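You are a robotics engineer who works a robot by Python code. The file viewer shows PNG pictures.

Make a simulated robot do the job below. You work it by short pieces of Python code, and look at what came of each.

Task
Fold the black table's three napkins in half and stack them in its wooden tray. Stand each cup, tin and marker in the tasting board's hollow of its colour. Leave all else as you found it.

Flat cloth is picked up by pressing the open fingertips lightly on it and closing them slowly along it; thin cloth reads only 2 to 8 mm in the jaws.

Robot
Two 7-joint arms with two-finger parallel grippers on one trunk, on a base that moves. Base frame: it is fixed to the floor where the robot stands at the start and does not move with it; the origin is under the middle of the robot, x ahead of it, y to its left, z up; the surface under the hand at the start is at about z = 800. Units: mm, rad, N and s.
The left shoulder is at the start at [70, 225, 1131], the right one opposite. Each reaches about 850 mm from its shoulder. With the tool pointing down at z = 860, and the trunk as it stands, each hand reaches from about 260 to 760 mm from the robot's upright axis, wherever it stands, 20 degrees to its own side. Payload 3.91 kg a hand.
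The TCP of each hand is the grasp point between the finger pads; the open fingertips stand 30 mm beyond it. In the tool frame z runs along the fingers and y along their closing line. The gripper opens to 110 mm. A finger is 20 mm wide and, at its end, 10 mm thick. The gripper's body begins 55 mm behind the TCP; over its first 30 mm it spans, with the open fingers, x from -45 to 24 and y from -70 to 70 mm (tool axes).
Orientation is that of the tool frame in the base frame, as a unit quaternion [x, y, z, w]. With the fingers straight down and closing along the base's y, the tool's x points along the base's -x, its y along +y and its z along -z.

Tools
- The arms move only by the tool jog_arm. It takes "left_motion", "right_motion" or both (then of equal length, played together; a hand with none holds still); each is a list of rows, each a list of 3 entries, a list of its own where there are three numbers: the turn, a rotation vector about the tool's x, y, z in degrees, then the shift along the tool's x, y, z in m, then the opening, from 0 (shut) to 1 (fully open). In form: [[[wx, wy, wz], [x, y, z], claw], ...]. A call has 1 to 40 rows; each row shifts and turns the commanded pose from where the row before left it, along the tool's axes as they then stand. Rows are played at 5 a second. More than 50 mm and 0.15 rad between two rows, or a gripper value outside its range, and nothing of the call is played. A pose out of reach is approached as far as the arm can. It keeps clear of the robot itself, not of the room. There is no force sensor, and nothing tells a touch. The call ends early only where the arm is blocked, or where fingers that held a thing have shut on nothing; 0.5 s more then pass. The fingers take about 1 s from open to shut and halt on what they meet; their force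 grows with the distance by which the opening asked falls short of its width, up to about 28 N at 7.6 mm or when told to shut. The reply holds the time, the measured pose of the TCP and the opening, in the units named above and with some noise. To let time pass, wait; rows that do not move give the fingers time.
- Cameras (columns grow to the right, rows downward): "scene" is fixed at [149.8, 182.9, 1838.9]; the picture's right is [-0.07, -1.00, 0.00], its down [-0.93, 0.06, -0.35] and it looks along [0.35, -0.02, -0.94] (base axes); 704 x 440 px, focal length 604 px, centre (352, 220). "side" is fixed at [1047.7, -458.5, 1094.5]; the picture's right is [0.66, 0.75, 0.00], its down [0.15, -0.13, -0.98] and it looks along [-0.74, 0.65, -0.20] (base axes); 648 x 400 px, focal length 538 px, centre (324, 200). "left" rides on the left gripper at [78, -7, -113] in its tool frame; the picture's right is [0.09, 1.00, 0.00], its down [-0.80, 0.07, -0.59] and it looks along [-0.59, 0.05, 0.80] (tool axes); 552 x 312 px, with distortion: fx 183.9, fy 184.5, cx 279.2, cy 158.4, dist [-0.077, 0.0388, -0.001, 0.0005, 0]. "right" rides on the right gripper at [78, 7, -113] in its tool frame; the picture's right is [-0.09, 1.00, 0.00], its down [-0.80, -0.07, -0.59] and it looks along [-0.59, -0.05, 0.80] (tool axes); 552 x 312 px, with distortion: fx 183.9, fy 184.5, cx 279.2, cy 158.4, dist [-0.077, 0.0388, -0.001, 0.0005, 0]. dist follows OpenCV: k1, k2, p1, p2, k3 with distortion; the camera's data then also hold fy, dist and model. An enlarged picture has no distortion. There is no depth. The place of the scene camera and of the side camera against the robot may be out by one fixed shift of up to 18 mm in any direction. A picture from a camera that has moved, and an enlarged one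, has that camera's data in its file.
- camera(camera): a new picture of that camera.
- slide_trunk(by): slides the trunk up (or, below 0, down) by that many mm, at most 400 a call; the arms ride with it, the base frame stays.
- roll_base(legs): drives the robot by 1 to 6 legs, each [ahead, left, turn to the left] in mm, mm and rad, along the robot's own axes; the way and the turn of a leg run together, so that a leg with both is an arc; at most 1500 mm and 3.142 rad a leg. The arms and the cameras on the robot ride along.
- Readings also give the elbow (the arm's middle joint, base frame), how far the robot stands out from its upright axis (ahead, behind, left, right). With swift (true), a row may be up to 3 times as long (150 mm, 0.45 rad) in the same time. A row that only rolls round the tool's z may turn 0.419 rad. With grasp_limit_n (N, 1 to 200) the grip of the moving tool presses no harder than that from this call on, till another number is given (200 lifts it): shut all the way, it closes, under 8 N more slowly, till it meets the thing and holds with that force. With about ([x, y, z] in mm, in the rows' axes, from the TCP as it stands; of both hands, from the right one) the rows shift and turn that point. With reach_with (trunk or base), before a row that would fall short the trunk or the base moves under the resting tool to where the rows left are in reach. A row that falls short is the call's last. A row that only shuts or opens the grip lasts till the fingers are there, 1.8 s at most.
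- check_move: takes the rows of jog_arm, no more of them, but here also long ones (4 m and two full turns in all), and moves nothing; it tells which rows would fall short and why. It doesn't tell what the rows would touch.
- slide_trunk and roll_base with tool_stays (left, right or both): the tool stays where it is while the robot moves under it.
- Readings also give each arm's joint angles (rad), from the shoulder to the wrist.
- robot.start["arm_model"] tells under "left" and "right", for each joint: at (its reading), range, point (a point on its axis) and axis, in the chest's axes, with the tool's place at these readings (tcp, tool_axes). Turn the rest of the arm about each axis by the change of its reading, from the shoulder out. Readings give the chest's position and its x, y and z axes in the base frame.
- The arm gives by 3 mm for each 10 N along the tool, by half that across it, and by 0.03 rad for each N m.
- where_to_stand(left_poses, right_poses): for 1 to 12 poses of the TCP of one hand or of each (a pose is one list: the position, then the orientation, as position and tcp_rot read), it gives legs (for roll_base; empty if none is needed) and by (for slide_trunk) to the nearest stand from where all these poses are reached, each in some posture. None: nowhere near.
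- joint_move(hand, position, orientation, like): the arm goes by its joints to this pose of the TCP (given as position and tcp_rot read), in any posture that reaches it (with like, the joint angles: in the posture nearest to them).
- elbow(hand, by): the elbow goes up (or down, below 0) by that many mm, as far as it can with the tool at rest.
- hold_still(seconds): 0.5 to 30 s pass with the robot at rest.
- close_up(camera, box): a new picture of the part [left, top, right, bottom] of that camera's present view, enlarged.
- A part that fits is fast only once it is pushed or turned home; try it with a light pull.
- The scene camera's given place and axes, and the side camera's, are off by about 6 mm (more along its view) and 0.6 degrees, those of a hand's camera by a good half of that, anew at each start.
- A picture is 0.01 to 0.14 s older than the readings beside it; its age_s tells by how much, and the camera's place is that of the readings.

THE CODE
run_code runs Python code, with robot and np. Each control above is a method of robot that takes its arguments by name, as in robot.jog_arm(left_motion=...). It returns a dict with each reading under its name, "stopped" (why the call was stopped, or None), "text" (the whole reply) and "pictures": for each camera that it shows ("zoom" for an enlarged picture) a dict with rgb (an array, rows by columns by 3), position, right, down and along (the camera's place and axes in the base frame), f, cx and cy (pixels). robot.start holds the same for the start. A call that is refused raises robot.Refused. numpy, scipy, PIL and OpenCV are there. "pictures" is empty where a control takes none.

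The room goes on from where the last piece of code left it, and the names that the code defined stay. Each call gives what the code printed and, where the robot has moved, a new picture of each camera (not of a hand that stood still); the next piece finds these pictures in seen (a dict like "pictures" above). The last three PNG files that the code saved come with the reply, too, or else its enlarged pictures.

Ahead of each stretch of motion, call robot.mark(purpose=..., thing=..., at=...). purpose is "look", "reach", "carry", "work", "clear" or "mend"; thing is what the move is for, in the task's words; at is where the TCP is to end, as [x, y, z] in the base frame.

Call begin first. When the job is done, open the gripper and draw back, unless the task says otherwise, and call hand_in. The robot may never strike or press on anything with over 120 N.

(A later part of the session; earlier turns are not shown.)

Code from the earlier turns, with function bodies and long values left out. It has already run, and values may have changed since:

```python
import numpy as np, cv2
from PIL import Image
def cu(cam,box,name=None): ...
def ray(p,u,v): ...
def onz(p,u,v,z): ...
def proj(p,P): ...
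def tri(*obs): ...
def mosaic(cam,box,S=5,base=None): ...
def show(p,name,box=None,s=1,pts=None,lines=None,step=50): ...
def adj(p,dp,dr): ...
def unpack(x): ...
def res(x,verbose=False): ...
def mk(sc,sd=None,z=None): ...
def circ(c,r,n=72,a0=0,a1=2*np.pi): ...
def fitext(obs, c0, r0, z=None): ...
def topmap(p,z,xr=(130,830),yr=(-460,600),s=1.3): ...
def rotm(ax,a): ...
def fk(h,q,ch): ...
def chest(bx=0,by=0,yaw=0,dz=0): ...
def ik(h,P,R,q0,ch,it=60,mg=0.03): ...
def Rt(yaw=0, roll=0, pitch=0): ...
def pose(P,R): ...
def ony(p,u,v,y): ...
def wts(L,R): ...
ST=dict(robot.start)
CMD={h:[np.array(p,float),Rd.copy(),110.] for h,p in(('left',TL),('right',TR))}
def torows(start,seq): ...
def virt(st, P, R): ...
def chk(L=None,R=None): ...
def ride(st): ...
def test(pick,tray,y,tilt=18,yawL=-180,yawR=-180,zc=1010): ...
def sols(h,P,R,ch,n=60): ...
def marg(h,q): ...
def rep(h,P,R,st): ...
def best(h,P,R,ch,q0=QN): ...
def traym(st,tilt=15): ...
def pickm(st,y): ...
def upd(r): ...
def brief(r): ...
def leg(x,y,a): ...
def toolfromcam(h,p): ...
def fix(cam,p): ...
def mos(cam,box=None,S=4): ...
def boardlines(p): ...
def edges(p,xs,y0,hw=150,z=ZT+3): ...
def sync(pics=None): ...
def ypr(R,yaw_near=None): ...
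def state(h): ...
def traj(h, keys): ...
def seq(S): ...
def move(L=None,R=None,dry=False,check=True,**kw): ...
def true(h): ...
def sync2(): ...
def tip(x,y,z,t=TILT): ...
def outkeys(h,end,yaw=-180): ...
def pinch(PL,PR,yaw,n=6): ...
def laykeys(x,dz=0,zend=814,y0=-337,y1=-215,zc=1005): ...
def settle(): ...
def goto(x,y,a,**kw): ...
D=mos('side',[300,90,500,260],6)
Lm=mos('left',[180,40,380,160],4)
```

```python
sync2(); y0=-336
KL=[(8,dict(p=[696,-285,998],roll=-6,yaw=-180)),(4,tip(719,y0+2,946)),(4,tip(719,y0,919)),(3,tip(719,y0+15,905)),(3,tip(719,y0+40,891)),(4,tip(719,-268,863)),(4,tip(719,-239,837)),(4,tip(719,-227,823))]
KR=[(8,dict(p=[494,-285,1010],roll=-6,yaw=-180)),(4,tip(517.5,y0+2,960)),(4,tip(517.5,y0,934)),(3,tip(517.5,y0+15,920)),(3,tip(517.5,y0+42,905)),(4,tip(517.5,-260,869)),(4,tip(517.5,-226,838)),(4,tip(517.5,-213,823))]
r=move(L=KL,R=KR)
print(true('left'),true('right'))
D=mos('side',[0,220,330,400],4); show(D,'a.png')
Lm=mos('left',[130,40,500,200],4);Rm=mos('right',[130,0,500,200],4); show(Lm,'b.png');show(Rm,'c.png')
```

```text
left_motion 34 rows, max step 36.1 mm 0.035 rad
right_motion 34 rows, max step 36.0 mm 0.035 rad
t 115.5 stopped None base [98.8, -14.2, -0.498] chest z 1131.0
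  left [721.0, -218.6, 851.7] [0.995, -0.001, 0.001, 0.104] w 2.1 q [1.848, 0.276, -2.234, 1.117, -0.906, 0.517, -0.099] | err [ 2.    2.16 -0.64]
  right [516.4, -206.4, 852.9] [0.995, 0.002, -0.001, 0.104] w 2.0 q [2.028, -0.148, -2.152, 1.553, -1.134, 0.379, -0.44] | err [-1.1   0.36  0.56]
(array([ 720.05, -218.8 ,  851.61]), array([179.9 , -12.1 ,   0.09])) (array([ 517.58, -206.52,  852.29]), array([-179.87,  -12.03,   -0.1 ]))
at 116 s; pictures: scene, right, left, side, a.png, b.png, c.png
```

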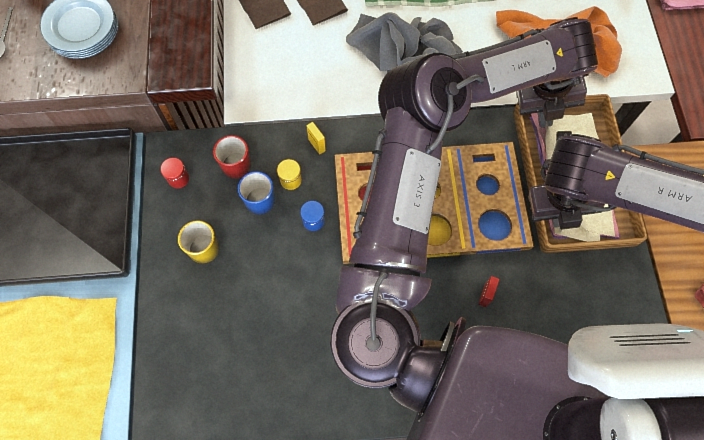

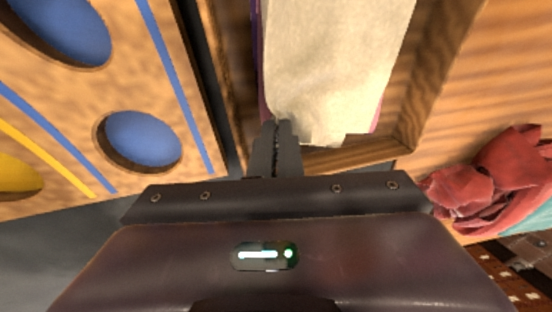

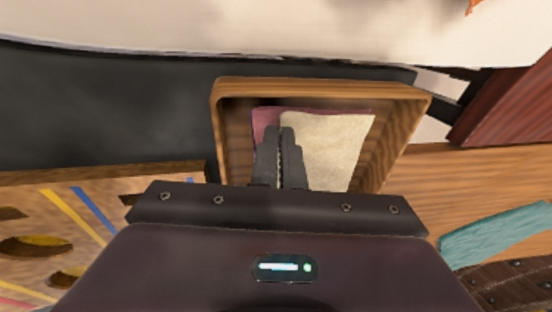

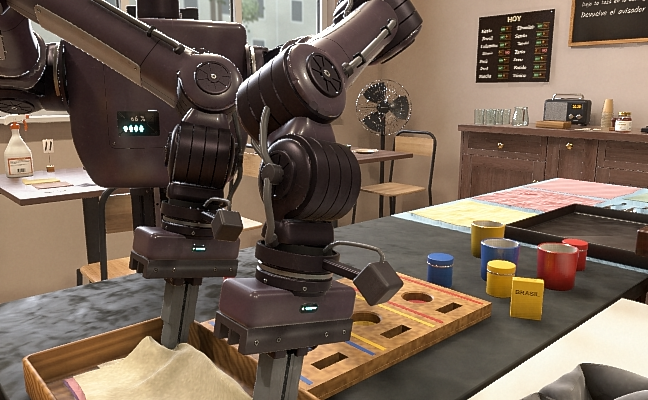

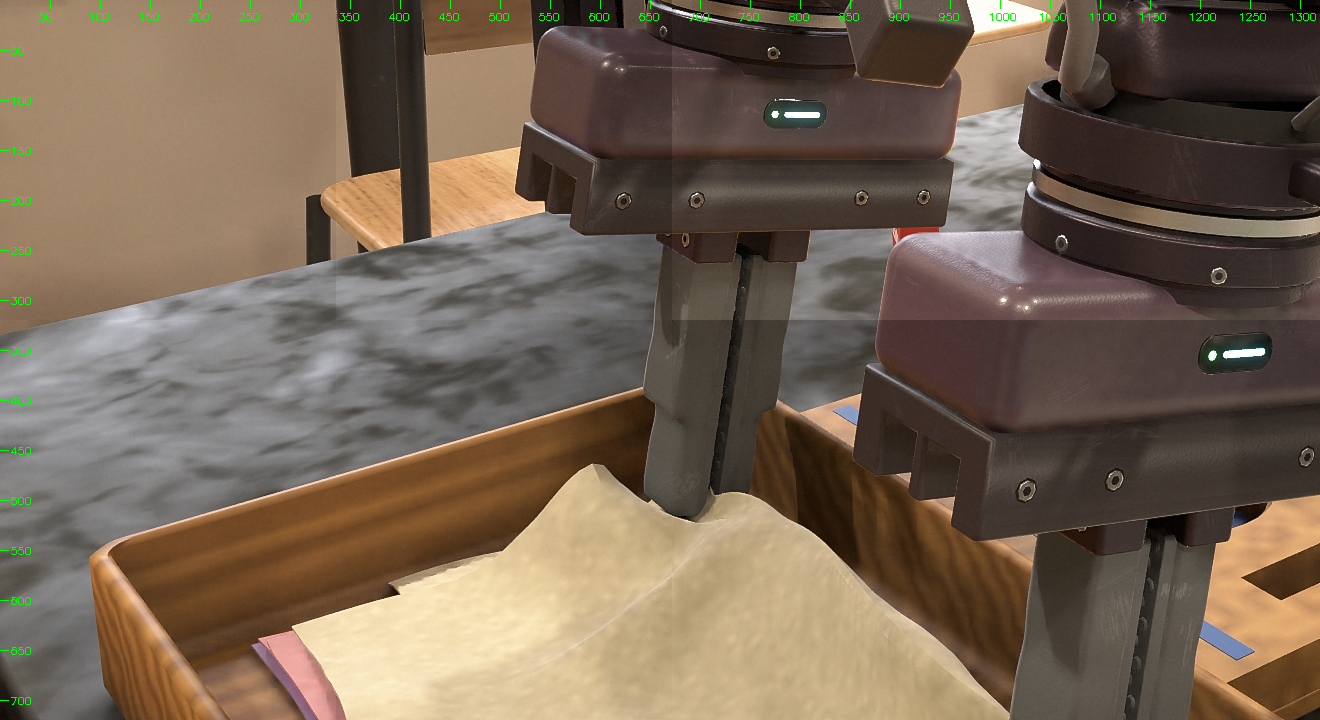

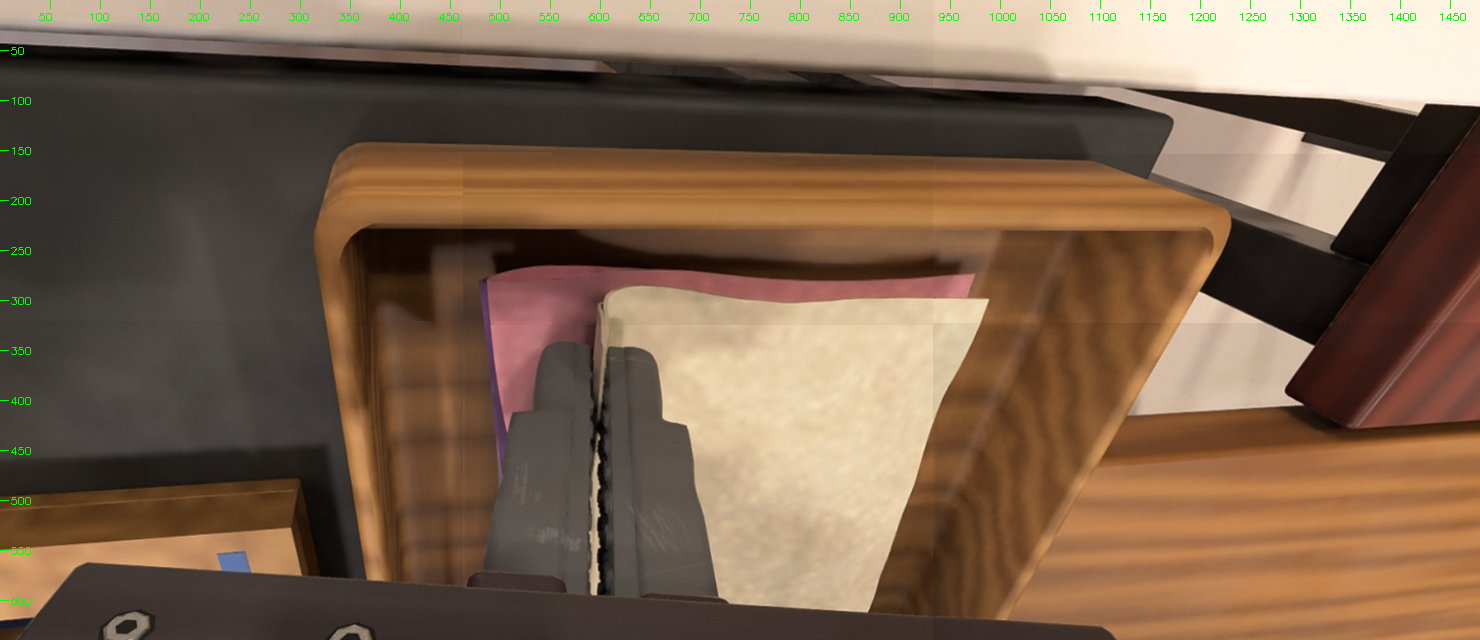

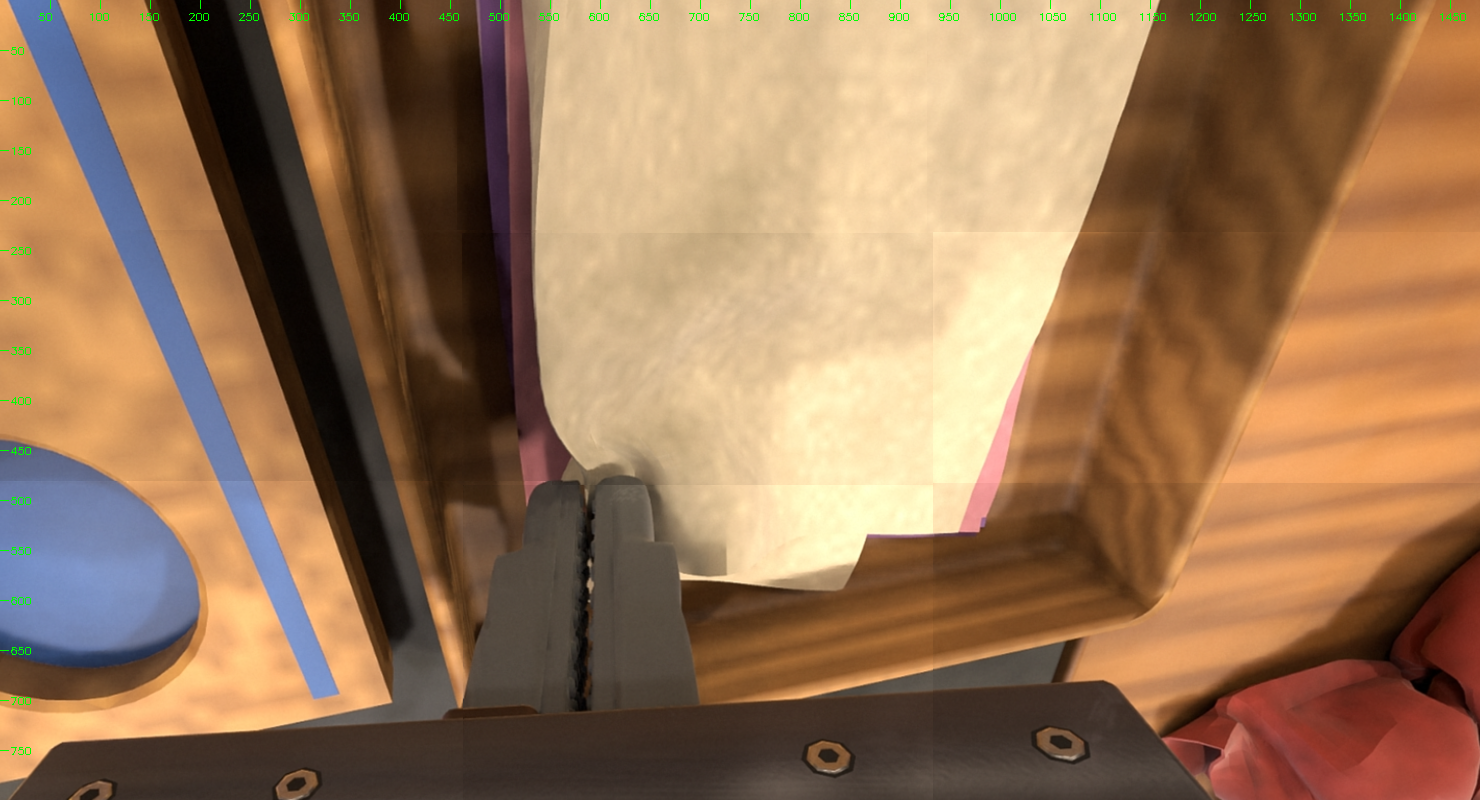

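```python
R6=mos('right',[270,105,400,175],8); show(R6,'a.png')
D6=mos('side',[50,325,200,400],8); show(D6,'b.png')
S6=mos('scene',[530,200,650,260],8); show(S6,'c.png')
```

```text
at 116 s; pictures: a.png, b.png, c.png
```

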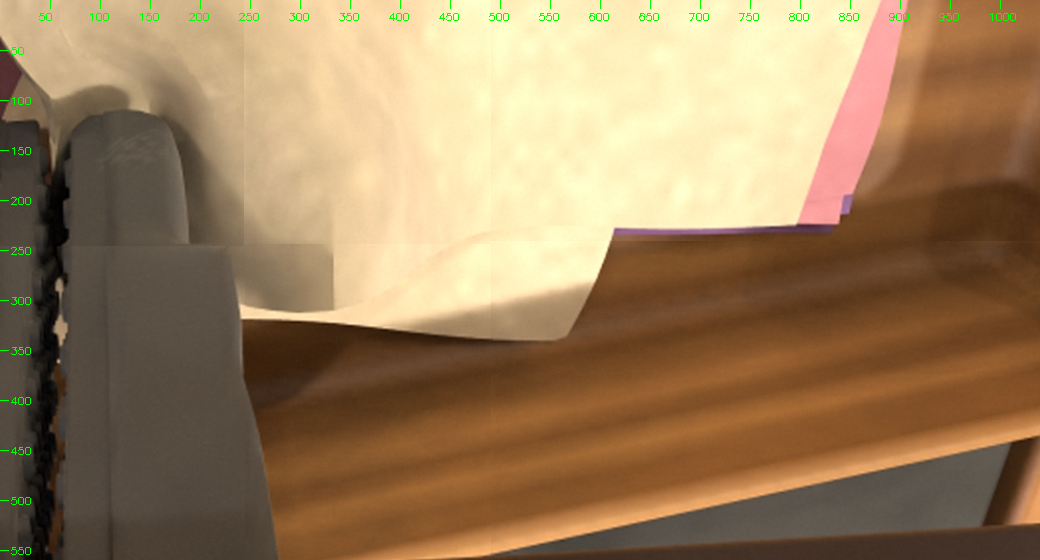

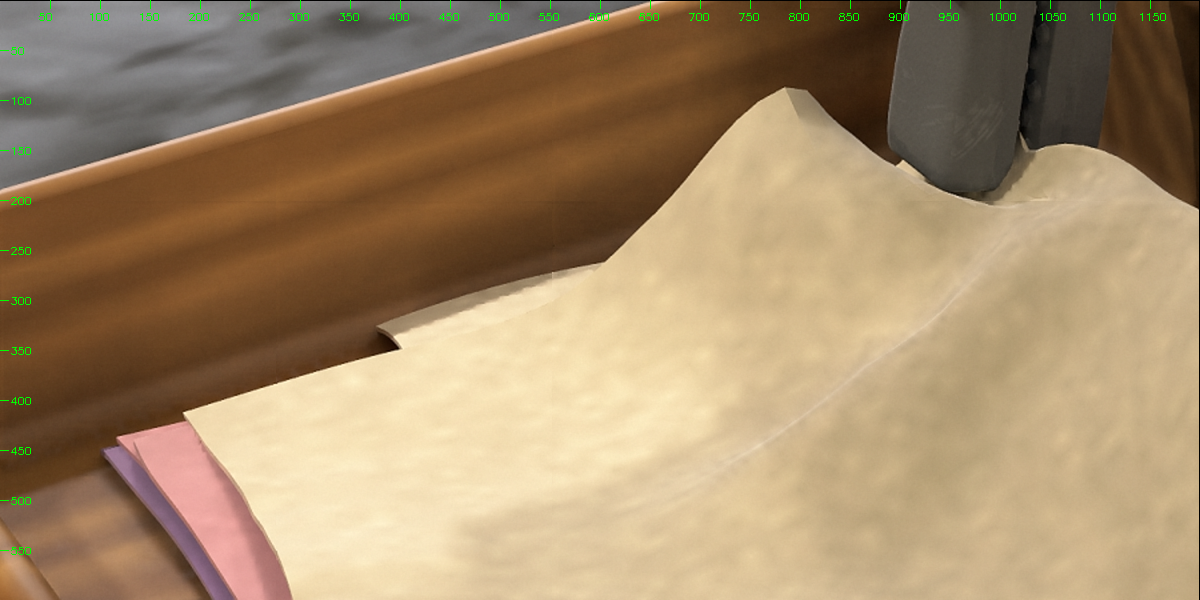

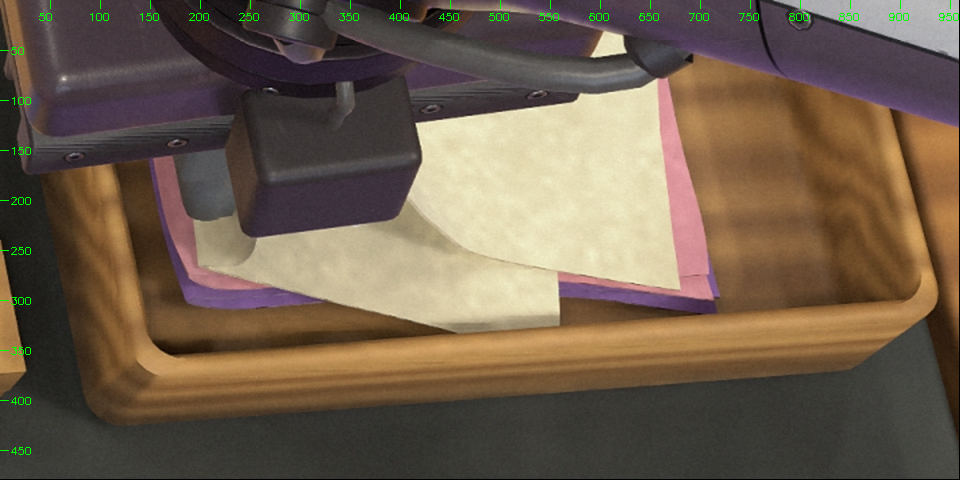

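```python
print('bottom corner',tri((R6,566,337),(D6,377,328),(S6,560,327)))
print('top corner',tri((R6,798,224),(D6,184,413),(S6,680,290)))
print('bulge',tri((R6,300,311),(D6,795,88)))
print('fold end',[onz(S6,200,265,z).round() for z in(818,824,830)])
print('top edge',[onz(S6,*p,z).round() for p,z in(((470,250),814),((410,200),828))])
import os; print(sorted(os.listdir('.'))[-5:],len(os.listdir('.')),[f for f in sorted(os.listdir('.')) if 'scene' in f][-12:])
```

```text
bottom corner (array([ 477.8, -284.7,  808.4]), [2.4, 1.7, 1.8])
top corner (array([ 487.2, -314.5,  808.8]), [0.9, 0.3, 0.7])
bulge (array([ 506.7, -235.5,  837.4]), [0.9, 0.9])
fold end [array([ 497., -203.,  818.]), array([ 495., -201.,  824.]), array([ 493., -198.,  830.])]
top edge [array([ 497., -266.,  814.]), array([ 506., -249.,  828.])]
['b.png', 'c.png', 'now.json', 'pics', 'printed.txt'] 10 []
at 116 s; pictures: none, as the robot has not moved
```

```python
f=sorted(os.listdir('pics')); print(len(f)); sc=[x for x in f if 'scene' in x]; print(sc[-14:])
```

```text
1534
['600_scene.json', '600_scene.png', '613_scene.json', '613_scene.png', '648_scene.json', '648_scene.png', '675_scene.json', '675_scene.png', '688_scene.json', '688_scene.png', '722_scene.json', '722_scene.png', '737_scene.json', '737_scene.png']
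at 116 s; pictures: none, as the robot has not moved
```

```python
import json
print([x for x in f if x.endswith('png') and 'zoom' not in x][-16:])
def load(n):
    p=json.load(open('pics/%s.json'%n)); p={k:(np.array(v) if isinstance(v,list) else v) for k,v in p.items()}; p['rgb']=np.array(Image.open('pics/%s.png'%n).convert('RGB')); return p
ps=load('688_scene'); print({k:v for k,v in ps.items() if k!='rgb'})
show(ps,'a.png',(450,100,580,300),s=5,step=10)
```

```text
['688_scene.png', '688_side.png', '689_left.png', '690_right.png', '693_left.png', '694_right.png', '695_side.png', '702_left.png', '712_right.png', '722_left.png', '722_right.png', '722_scene.png', '722_side.png', '723_right.png', '730_side.png', '737_scene.png']
{'position': array([ 149.8,  182.9, 1838.9]), 'right': array([-0.07, -1.  ,  0.  ]), 'down': array([-0.93,  0.06, -0.35]), 'along': array([ 0.35, -0.02, -0.94]), 'f': 604.4, 'cx': 352.0, 'cy': 220.0, 'age_s': 0.116}
at 116 s; pictures: a.png
```

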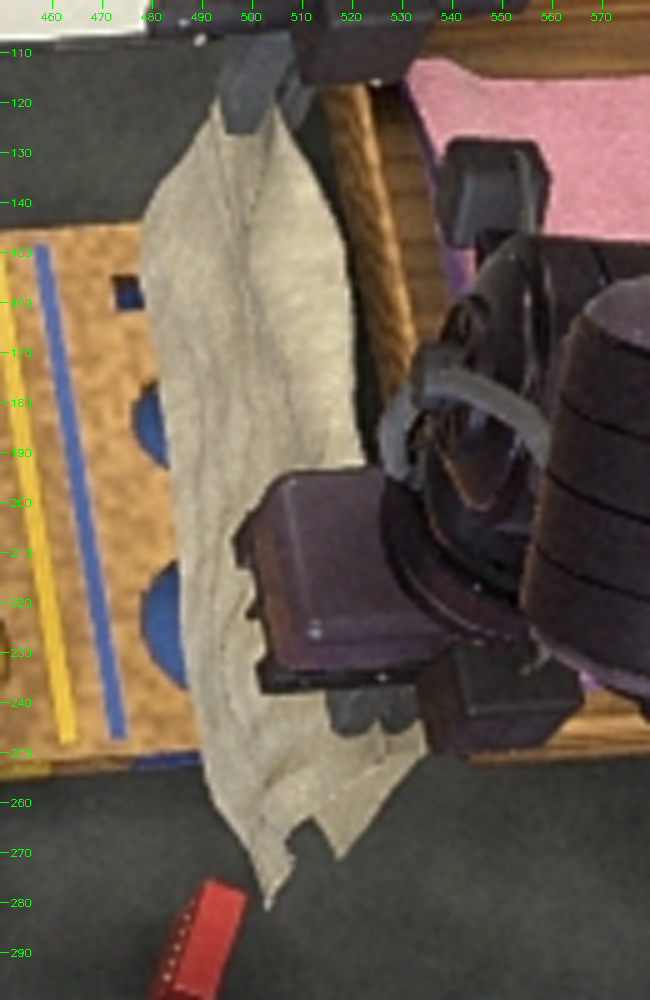

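```python
psc=fix('scene',ps); print([onz(psc,503,281,z).round() for z in(875,885,900)],[onz(psc,517,271,z).round() for z in(875,885,900)])
robot.mark(purpose='mend',thing='cream napkin',at=[727,-330,958])
KL=[(3,tip(719,-241,839)),(4,tip(720,-285,882)),(3,tip(723,-320,915)),(4,tip(727,y0,930))]
KR=[(3,tip(517.5,-228,840)),(4,tip(519,-280,890)),(3,tip(522,-320,929)),(4,tip(526,y0,945))]
r=move(L=KL,R=KR)
D=mos('side',[0,200,260,400],4); show(D,'a.png')
Lm=mos('left',[200,40,400,160],5);Rm=mos('right',[180,0,400,170],4); show(Lm,'b.png');show(Rm,'c.png')
```

```text
[array([400., -80., 875.]), array([398., -77., 885.]), array([394., -73., 900.])] [array([ 416., -106.,  875.]), array([ 413., -103.,  885.]), array([409., -98., 900.])]
left_motion 14 rows, max step 17.8 mm 0.000 rad
right_motion 14 rows, max step 20.9 mm 0.000 rad
CHECK left hand would fall short: row 13 (row 13: joint 3 at its end (1 is at the shoulder); short by 4.0 mm and 0.0 rad; another posture of the arm reaches the last pose; with reach_with the robot looks for a place from which the rows are in reach)
at 116 s; pictures: scene, side, a.png, b.png, c.png
```

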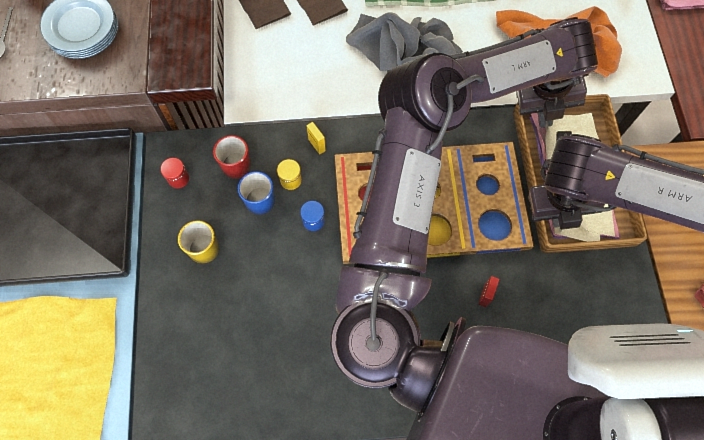

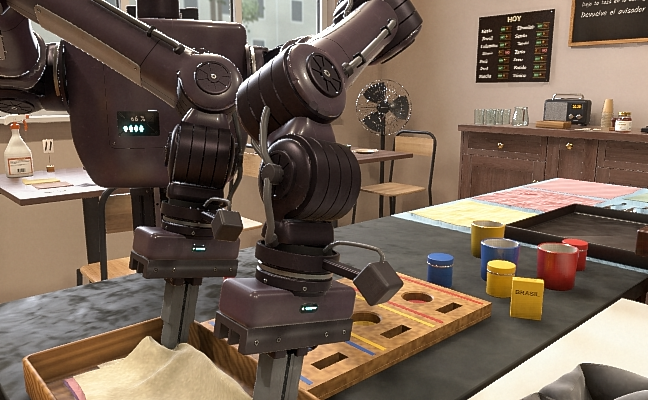

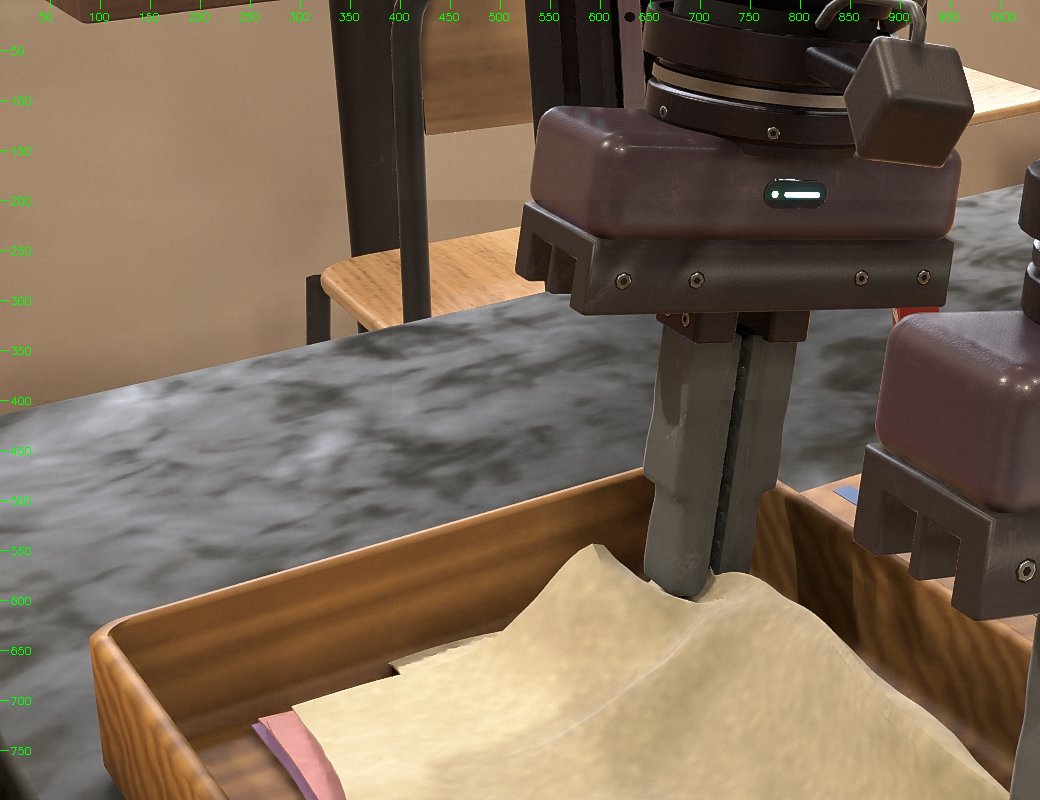

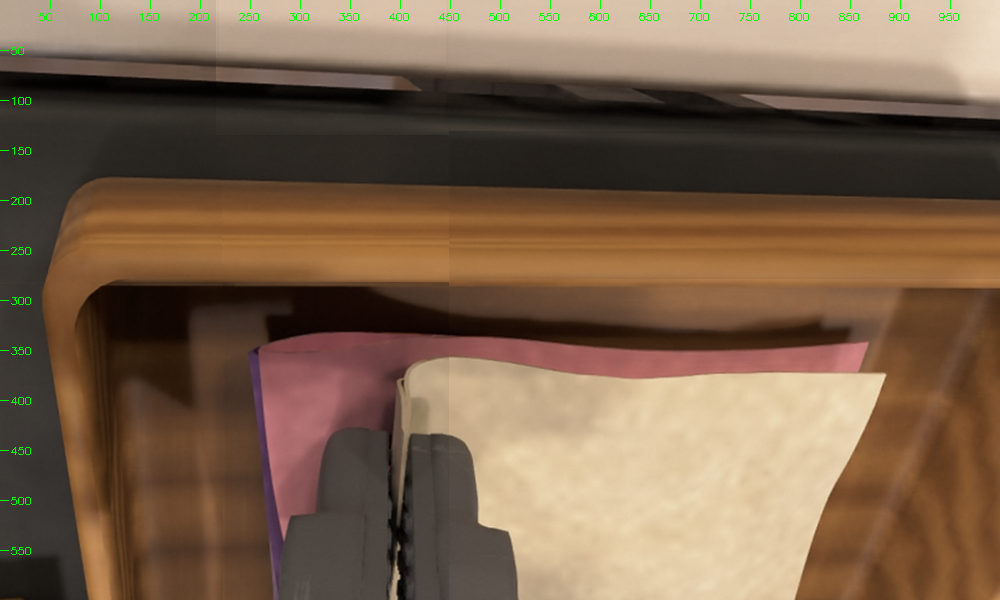

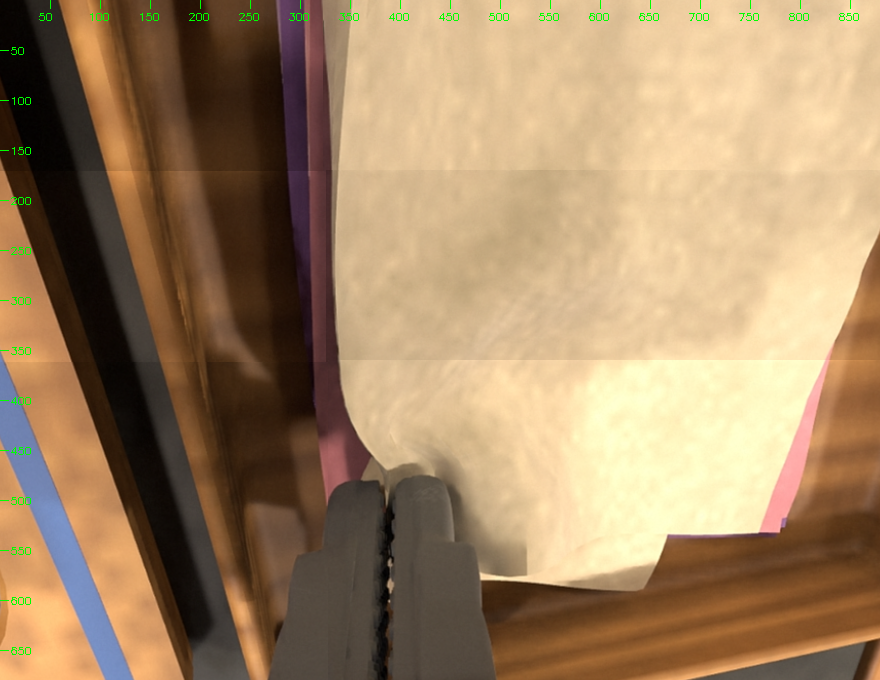

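```python
KL=[(3,tip(719,-241,839)),(4,tip(720,-285,882,15)),(3,tip(723,-320,915,19)),(4,tip(727,y0,930,20))]
KR=[(3,tip(517.5,-228,840)),(4,tip(519,-280,890,15)),(3,tip(522,-320,929,19)),(4,tip(526,y0,945,20))]
r=move(L=KL,R=KR)
D=mos('side',[0,200,260,400],4); show(D,'a.png')
Lm=mos('left',[200,40,400,160],5); show(Lm,'b.png'); S6=mos('scene',[560,130,704,290],6); show(S6,'c.png')
```

```text
left_motion 14 rows, max step 17.1 mm 0.028 rad
right_motion 14 rows, max step 20.1 mm 0.028 rad
t 119.6 stopped None base [98.8, -14.2, -0.498] chest z 1130.1
  left [728.5, -324.6, 957.5] [0.985, -0.002, 0.0, 0.173] w 2.1 q [1.892, -0.014, -2.227, 0.684, -0.941, 0.798, -0.103] | err [ 1.5   1.14 -0.69]
  right [525.2, -325.1, 973.4] [0.985, 0.0, -0.001, 0.172] w 2.0 q [2.3, 0.0, -2.238, 1.553, -1.267, 0.532, -0.73] | err [-0.8   0.64  0.21]
at 120 s; pictures: scene, right, left, side, a.png, b.png, c.png
```

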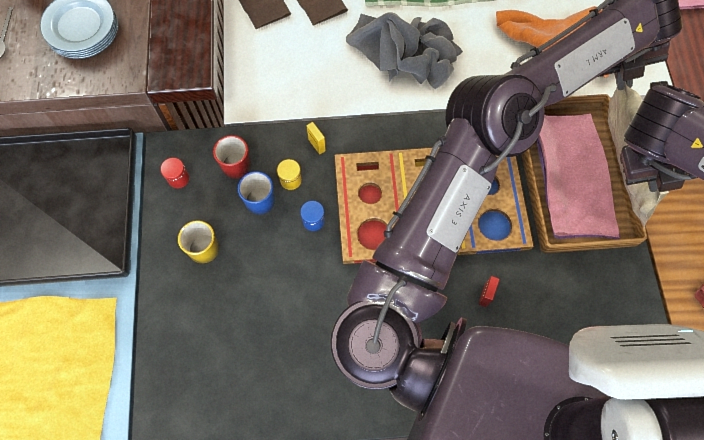

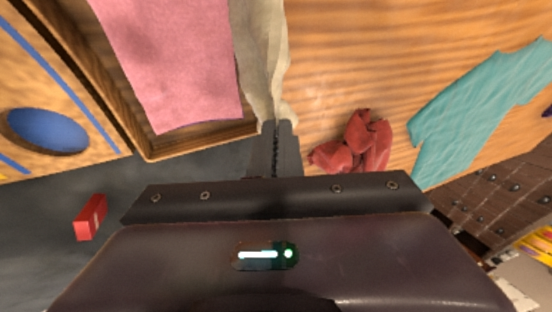

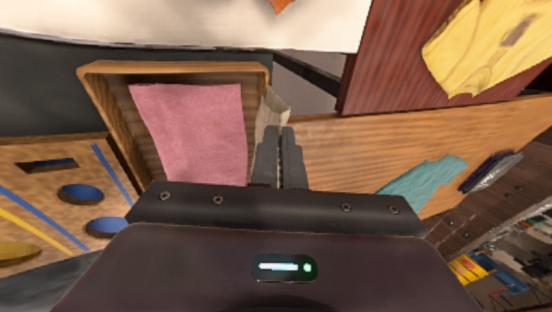

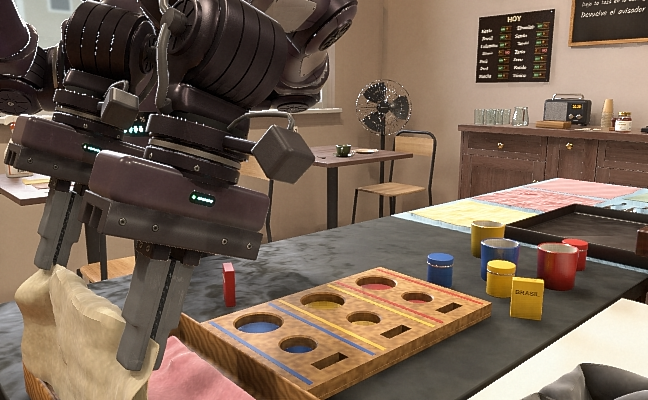

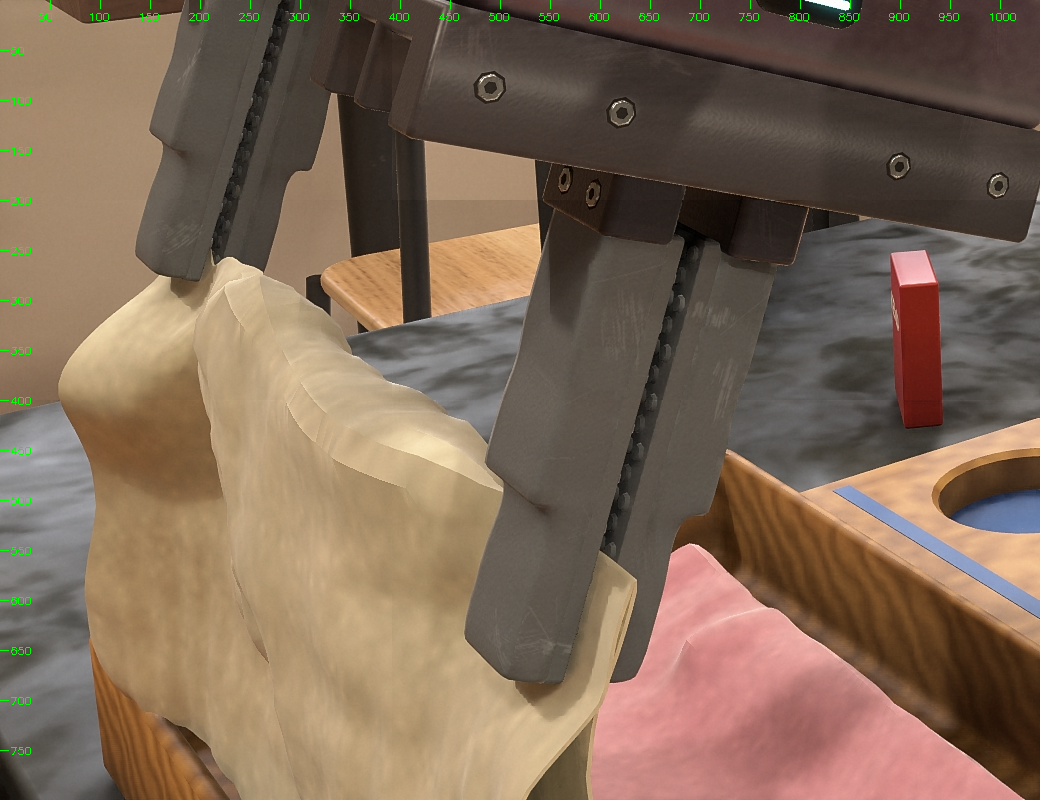

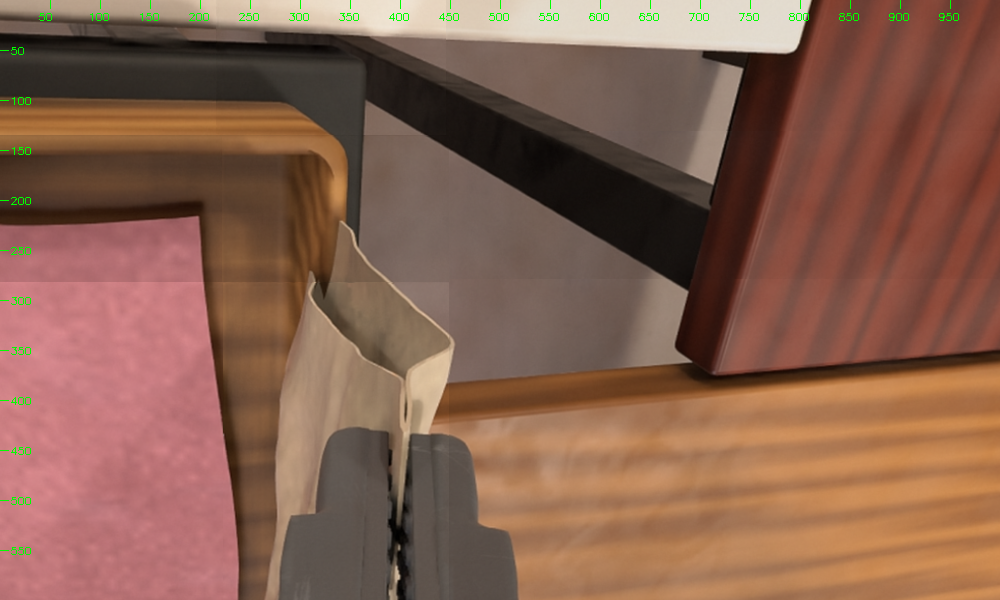

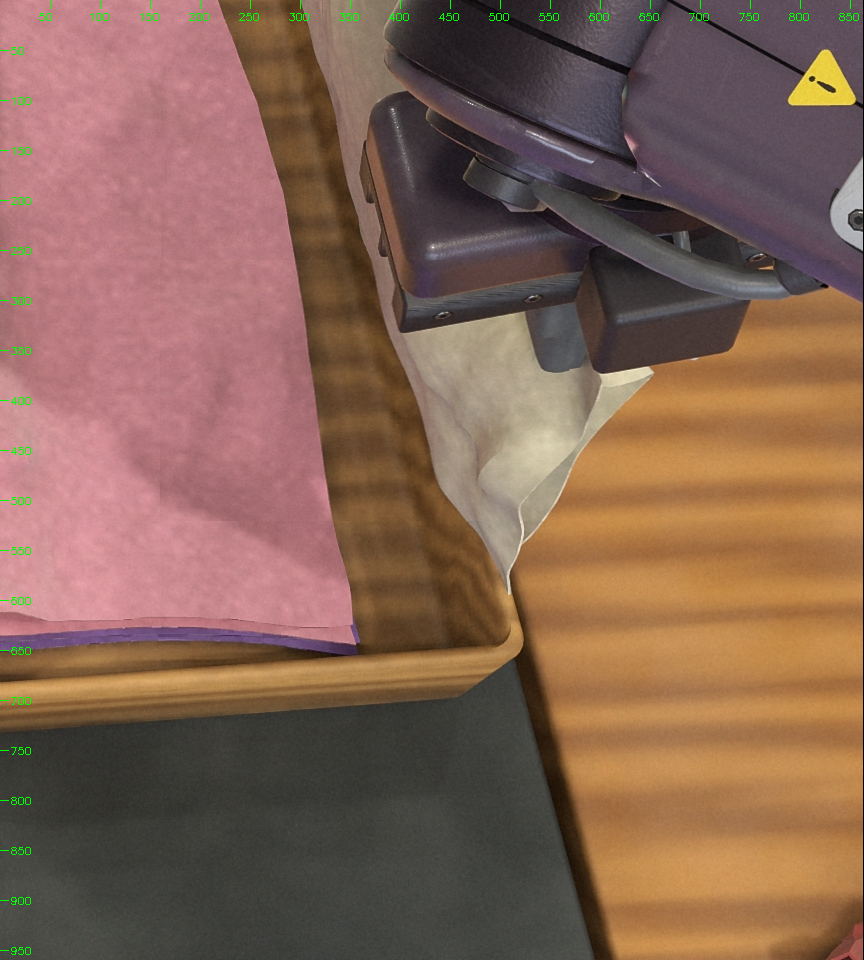

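```python
KL=[(3,tip(727,-327,917,20)),(3,tip(727,-312,904,20)),(3,tip(726,-292,890,20)),(4,tip(725,-262,862,18)),(4,tip(725,-236,837,14)),(4,tip(725,-226,823,12))]
KR=[(3,tip(526,-327,932,20)),(3,tip(526,-312,919,20)),(3,tip(525,-290,904,20)),(4,tip(523.5,-252,868,18)),(4,tip(523.5,-221,838,14)),(4,tip(523.5,-210,823,12))]
r=move(L=KL,R=KR)
D=mos('side',[0,270,330,400],4); show(D,'a.png')
Rm=mos('right',[180,0,480,190],4); show(Rm,'b.png'); S6=mos('scene',[510,90,660,260],6); show(S6,'c.png')
```

```text
left_motion 21 rows, max step 10.4 mm 0.020 rad
right_motion 21 rows, max step 13.8 mm 0.020 rad
t 125.3 stopped None base [98.8, -14.1, -0.498] chest z 1130.1
  left [726.2, -218.6, 851.9] [0.994, -0.002, -0.001, 0.105] w 2.1 q [1.826, 0.274, -2.201, 1.073, -0.944, 0.517, -0.145] | err [ 1.2   1.16 -0.44]
  right [523.0, -202.6, 852.8] [0.995, -0.001, 0.0, 0.105] w 2.0 q [2.018, -0.166, -2.143, 1.515, -1.15, 0.384, -0.452] | err [-0.5   1.16  0.46]
at 125 s; pictures: scene, right, left, side, a.png, b.png, c.png
```

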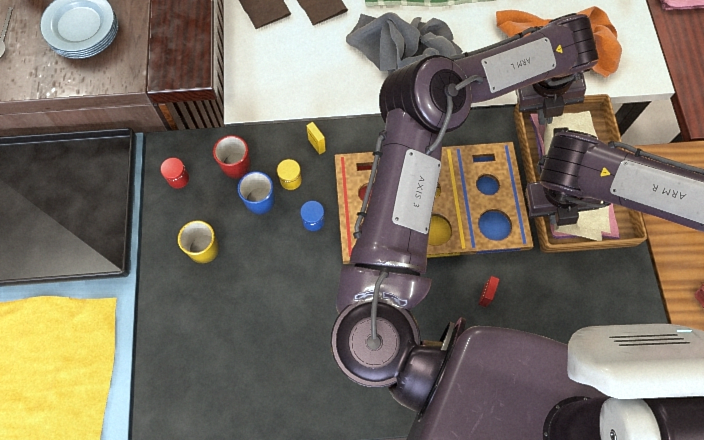

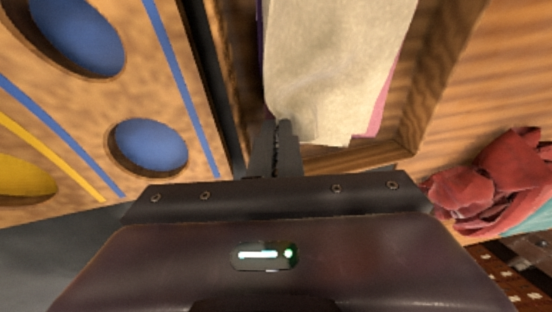

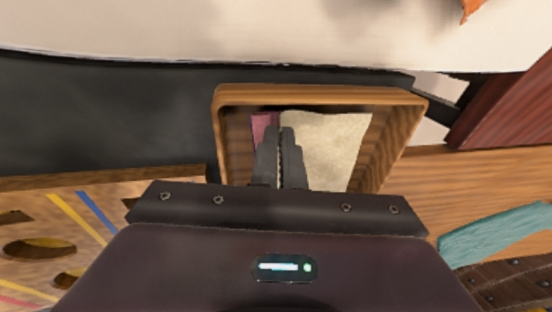

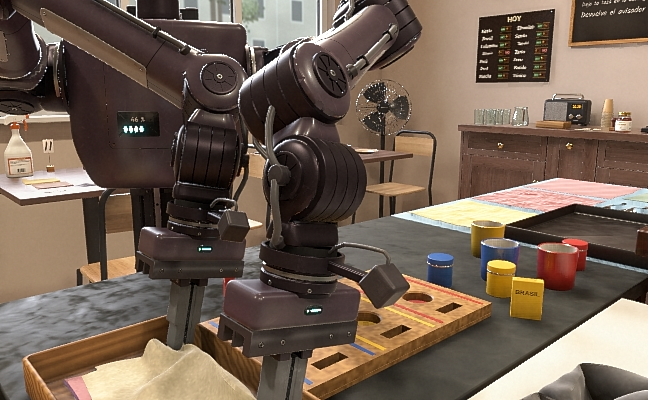

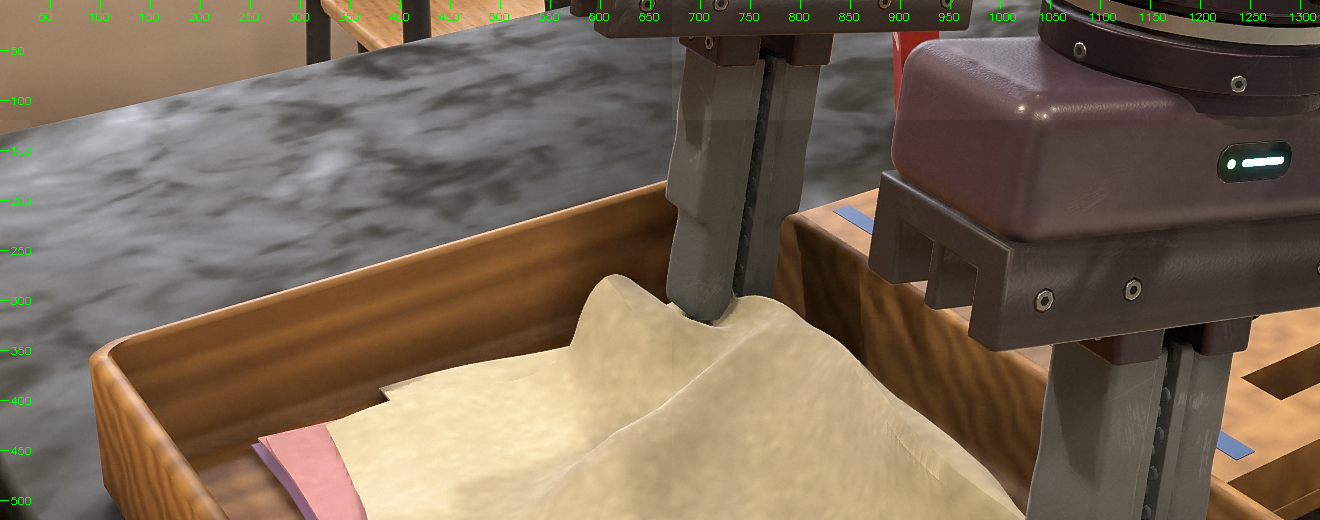

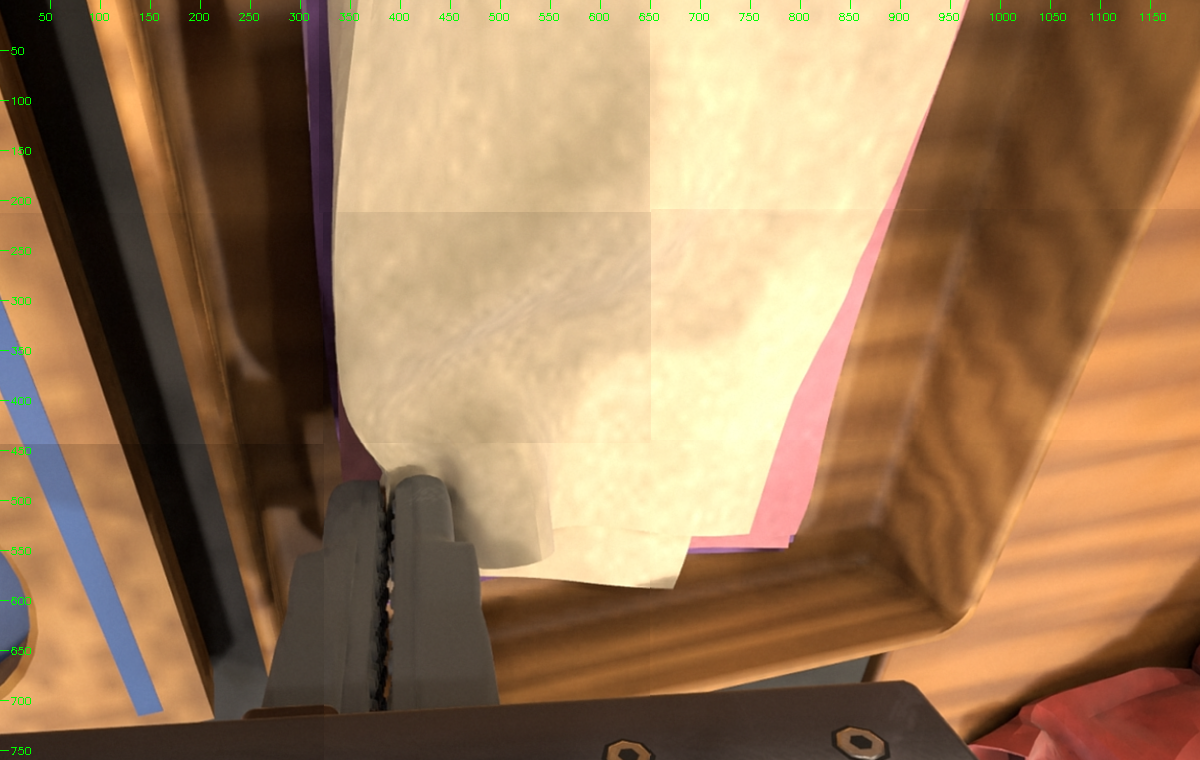

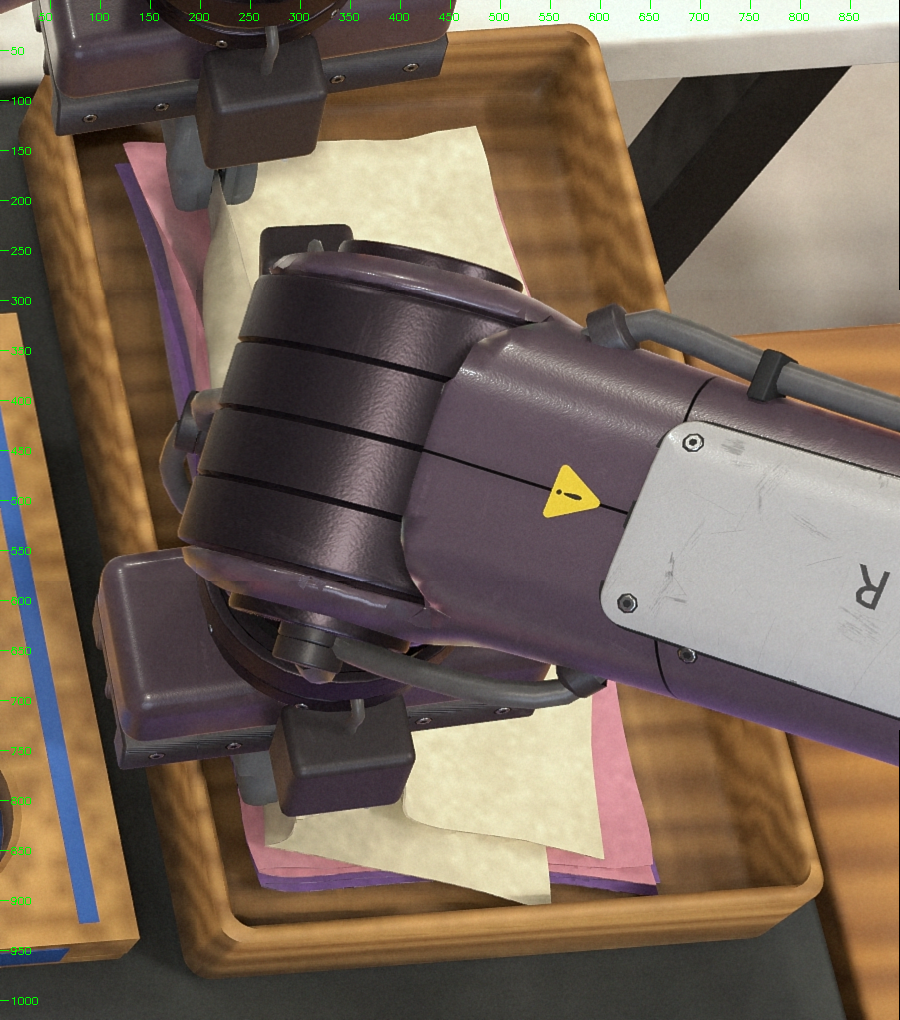

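```python
robot.mark(purpose='mend',thing='cream napkin',at=[725,-222,852])
KL=[(3,tip(725,-241,839,14)),(4,tip(724,-285,882,17)),(3,tip(722,-322,913,20)),(3,tip(721,-337,925,20)),(1,{}),
    (3,tip(722,-331,912,20)),(3,tip(725,-319,899,20)),(3,tip(726,-298,884,20)),(3,tip(726,-267,860,18)),(3,tip(726,-239,837,14)),(4,tip(726,-228,823,12))]
KR=[(3,tip(523.5,-228,840,14)),(4,tip(523,-280,890,17)),(3,tip(521,-322,926,20)),(3,tip(520,-337,938,20)),(1,{}),
    (3,tip(521,-333,922,20)),(3,tip(524,-324,906,20)),(3,tip(525,-303,888,20)),(3,tip(525,-273,862,18)),(3,tip(525,-247,838,14)),(4,tip(525,-236,824,12))]
r=move(L=KL,R=KR)
D=mos('side',[0,270,330,400],4); show(D,'a.png')
Rm=mos('right',[180,0,480,190],4); show(Rm,'b.png'); S6=mos('scene',[510,90,660,260],6); show(S6,'c.png')
```

```text
left_motion 33 rows, max step 17.1 mm 0.027 rad
right_motion 33 rows, max step 19.9 mm 0.027 rad
t 132.2 stopped None base [98.8, -14.2, -0.498] chest z 1131.0
  left [727.4, -220.4, 851.8] [0.995, -0.001, 0.0, 0.105] w 2.1 q [1.824, 0.265, -2.206, 1.065, -0.939, 0.518, -0.14] | err [ 1.4   1.36 -0.54]
  right [524.4, -228.5, 853.9] [0.994, 0.0, -0.001, 0.105] w 2.0 q [2.026, -0.117, -2.178, 1.531, -1.131, 0.382, -0.494] | err [-0.6   1.26  0.56]
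at 132 s; pictures: scene, right, side, a.png, b.png, c.png
```

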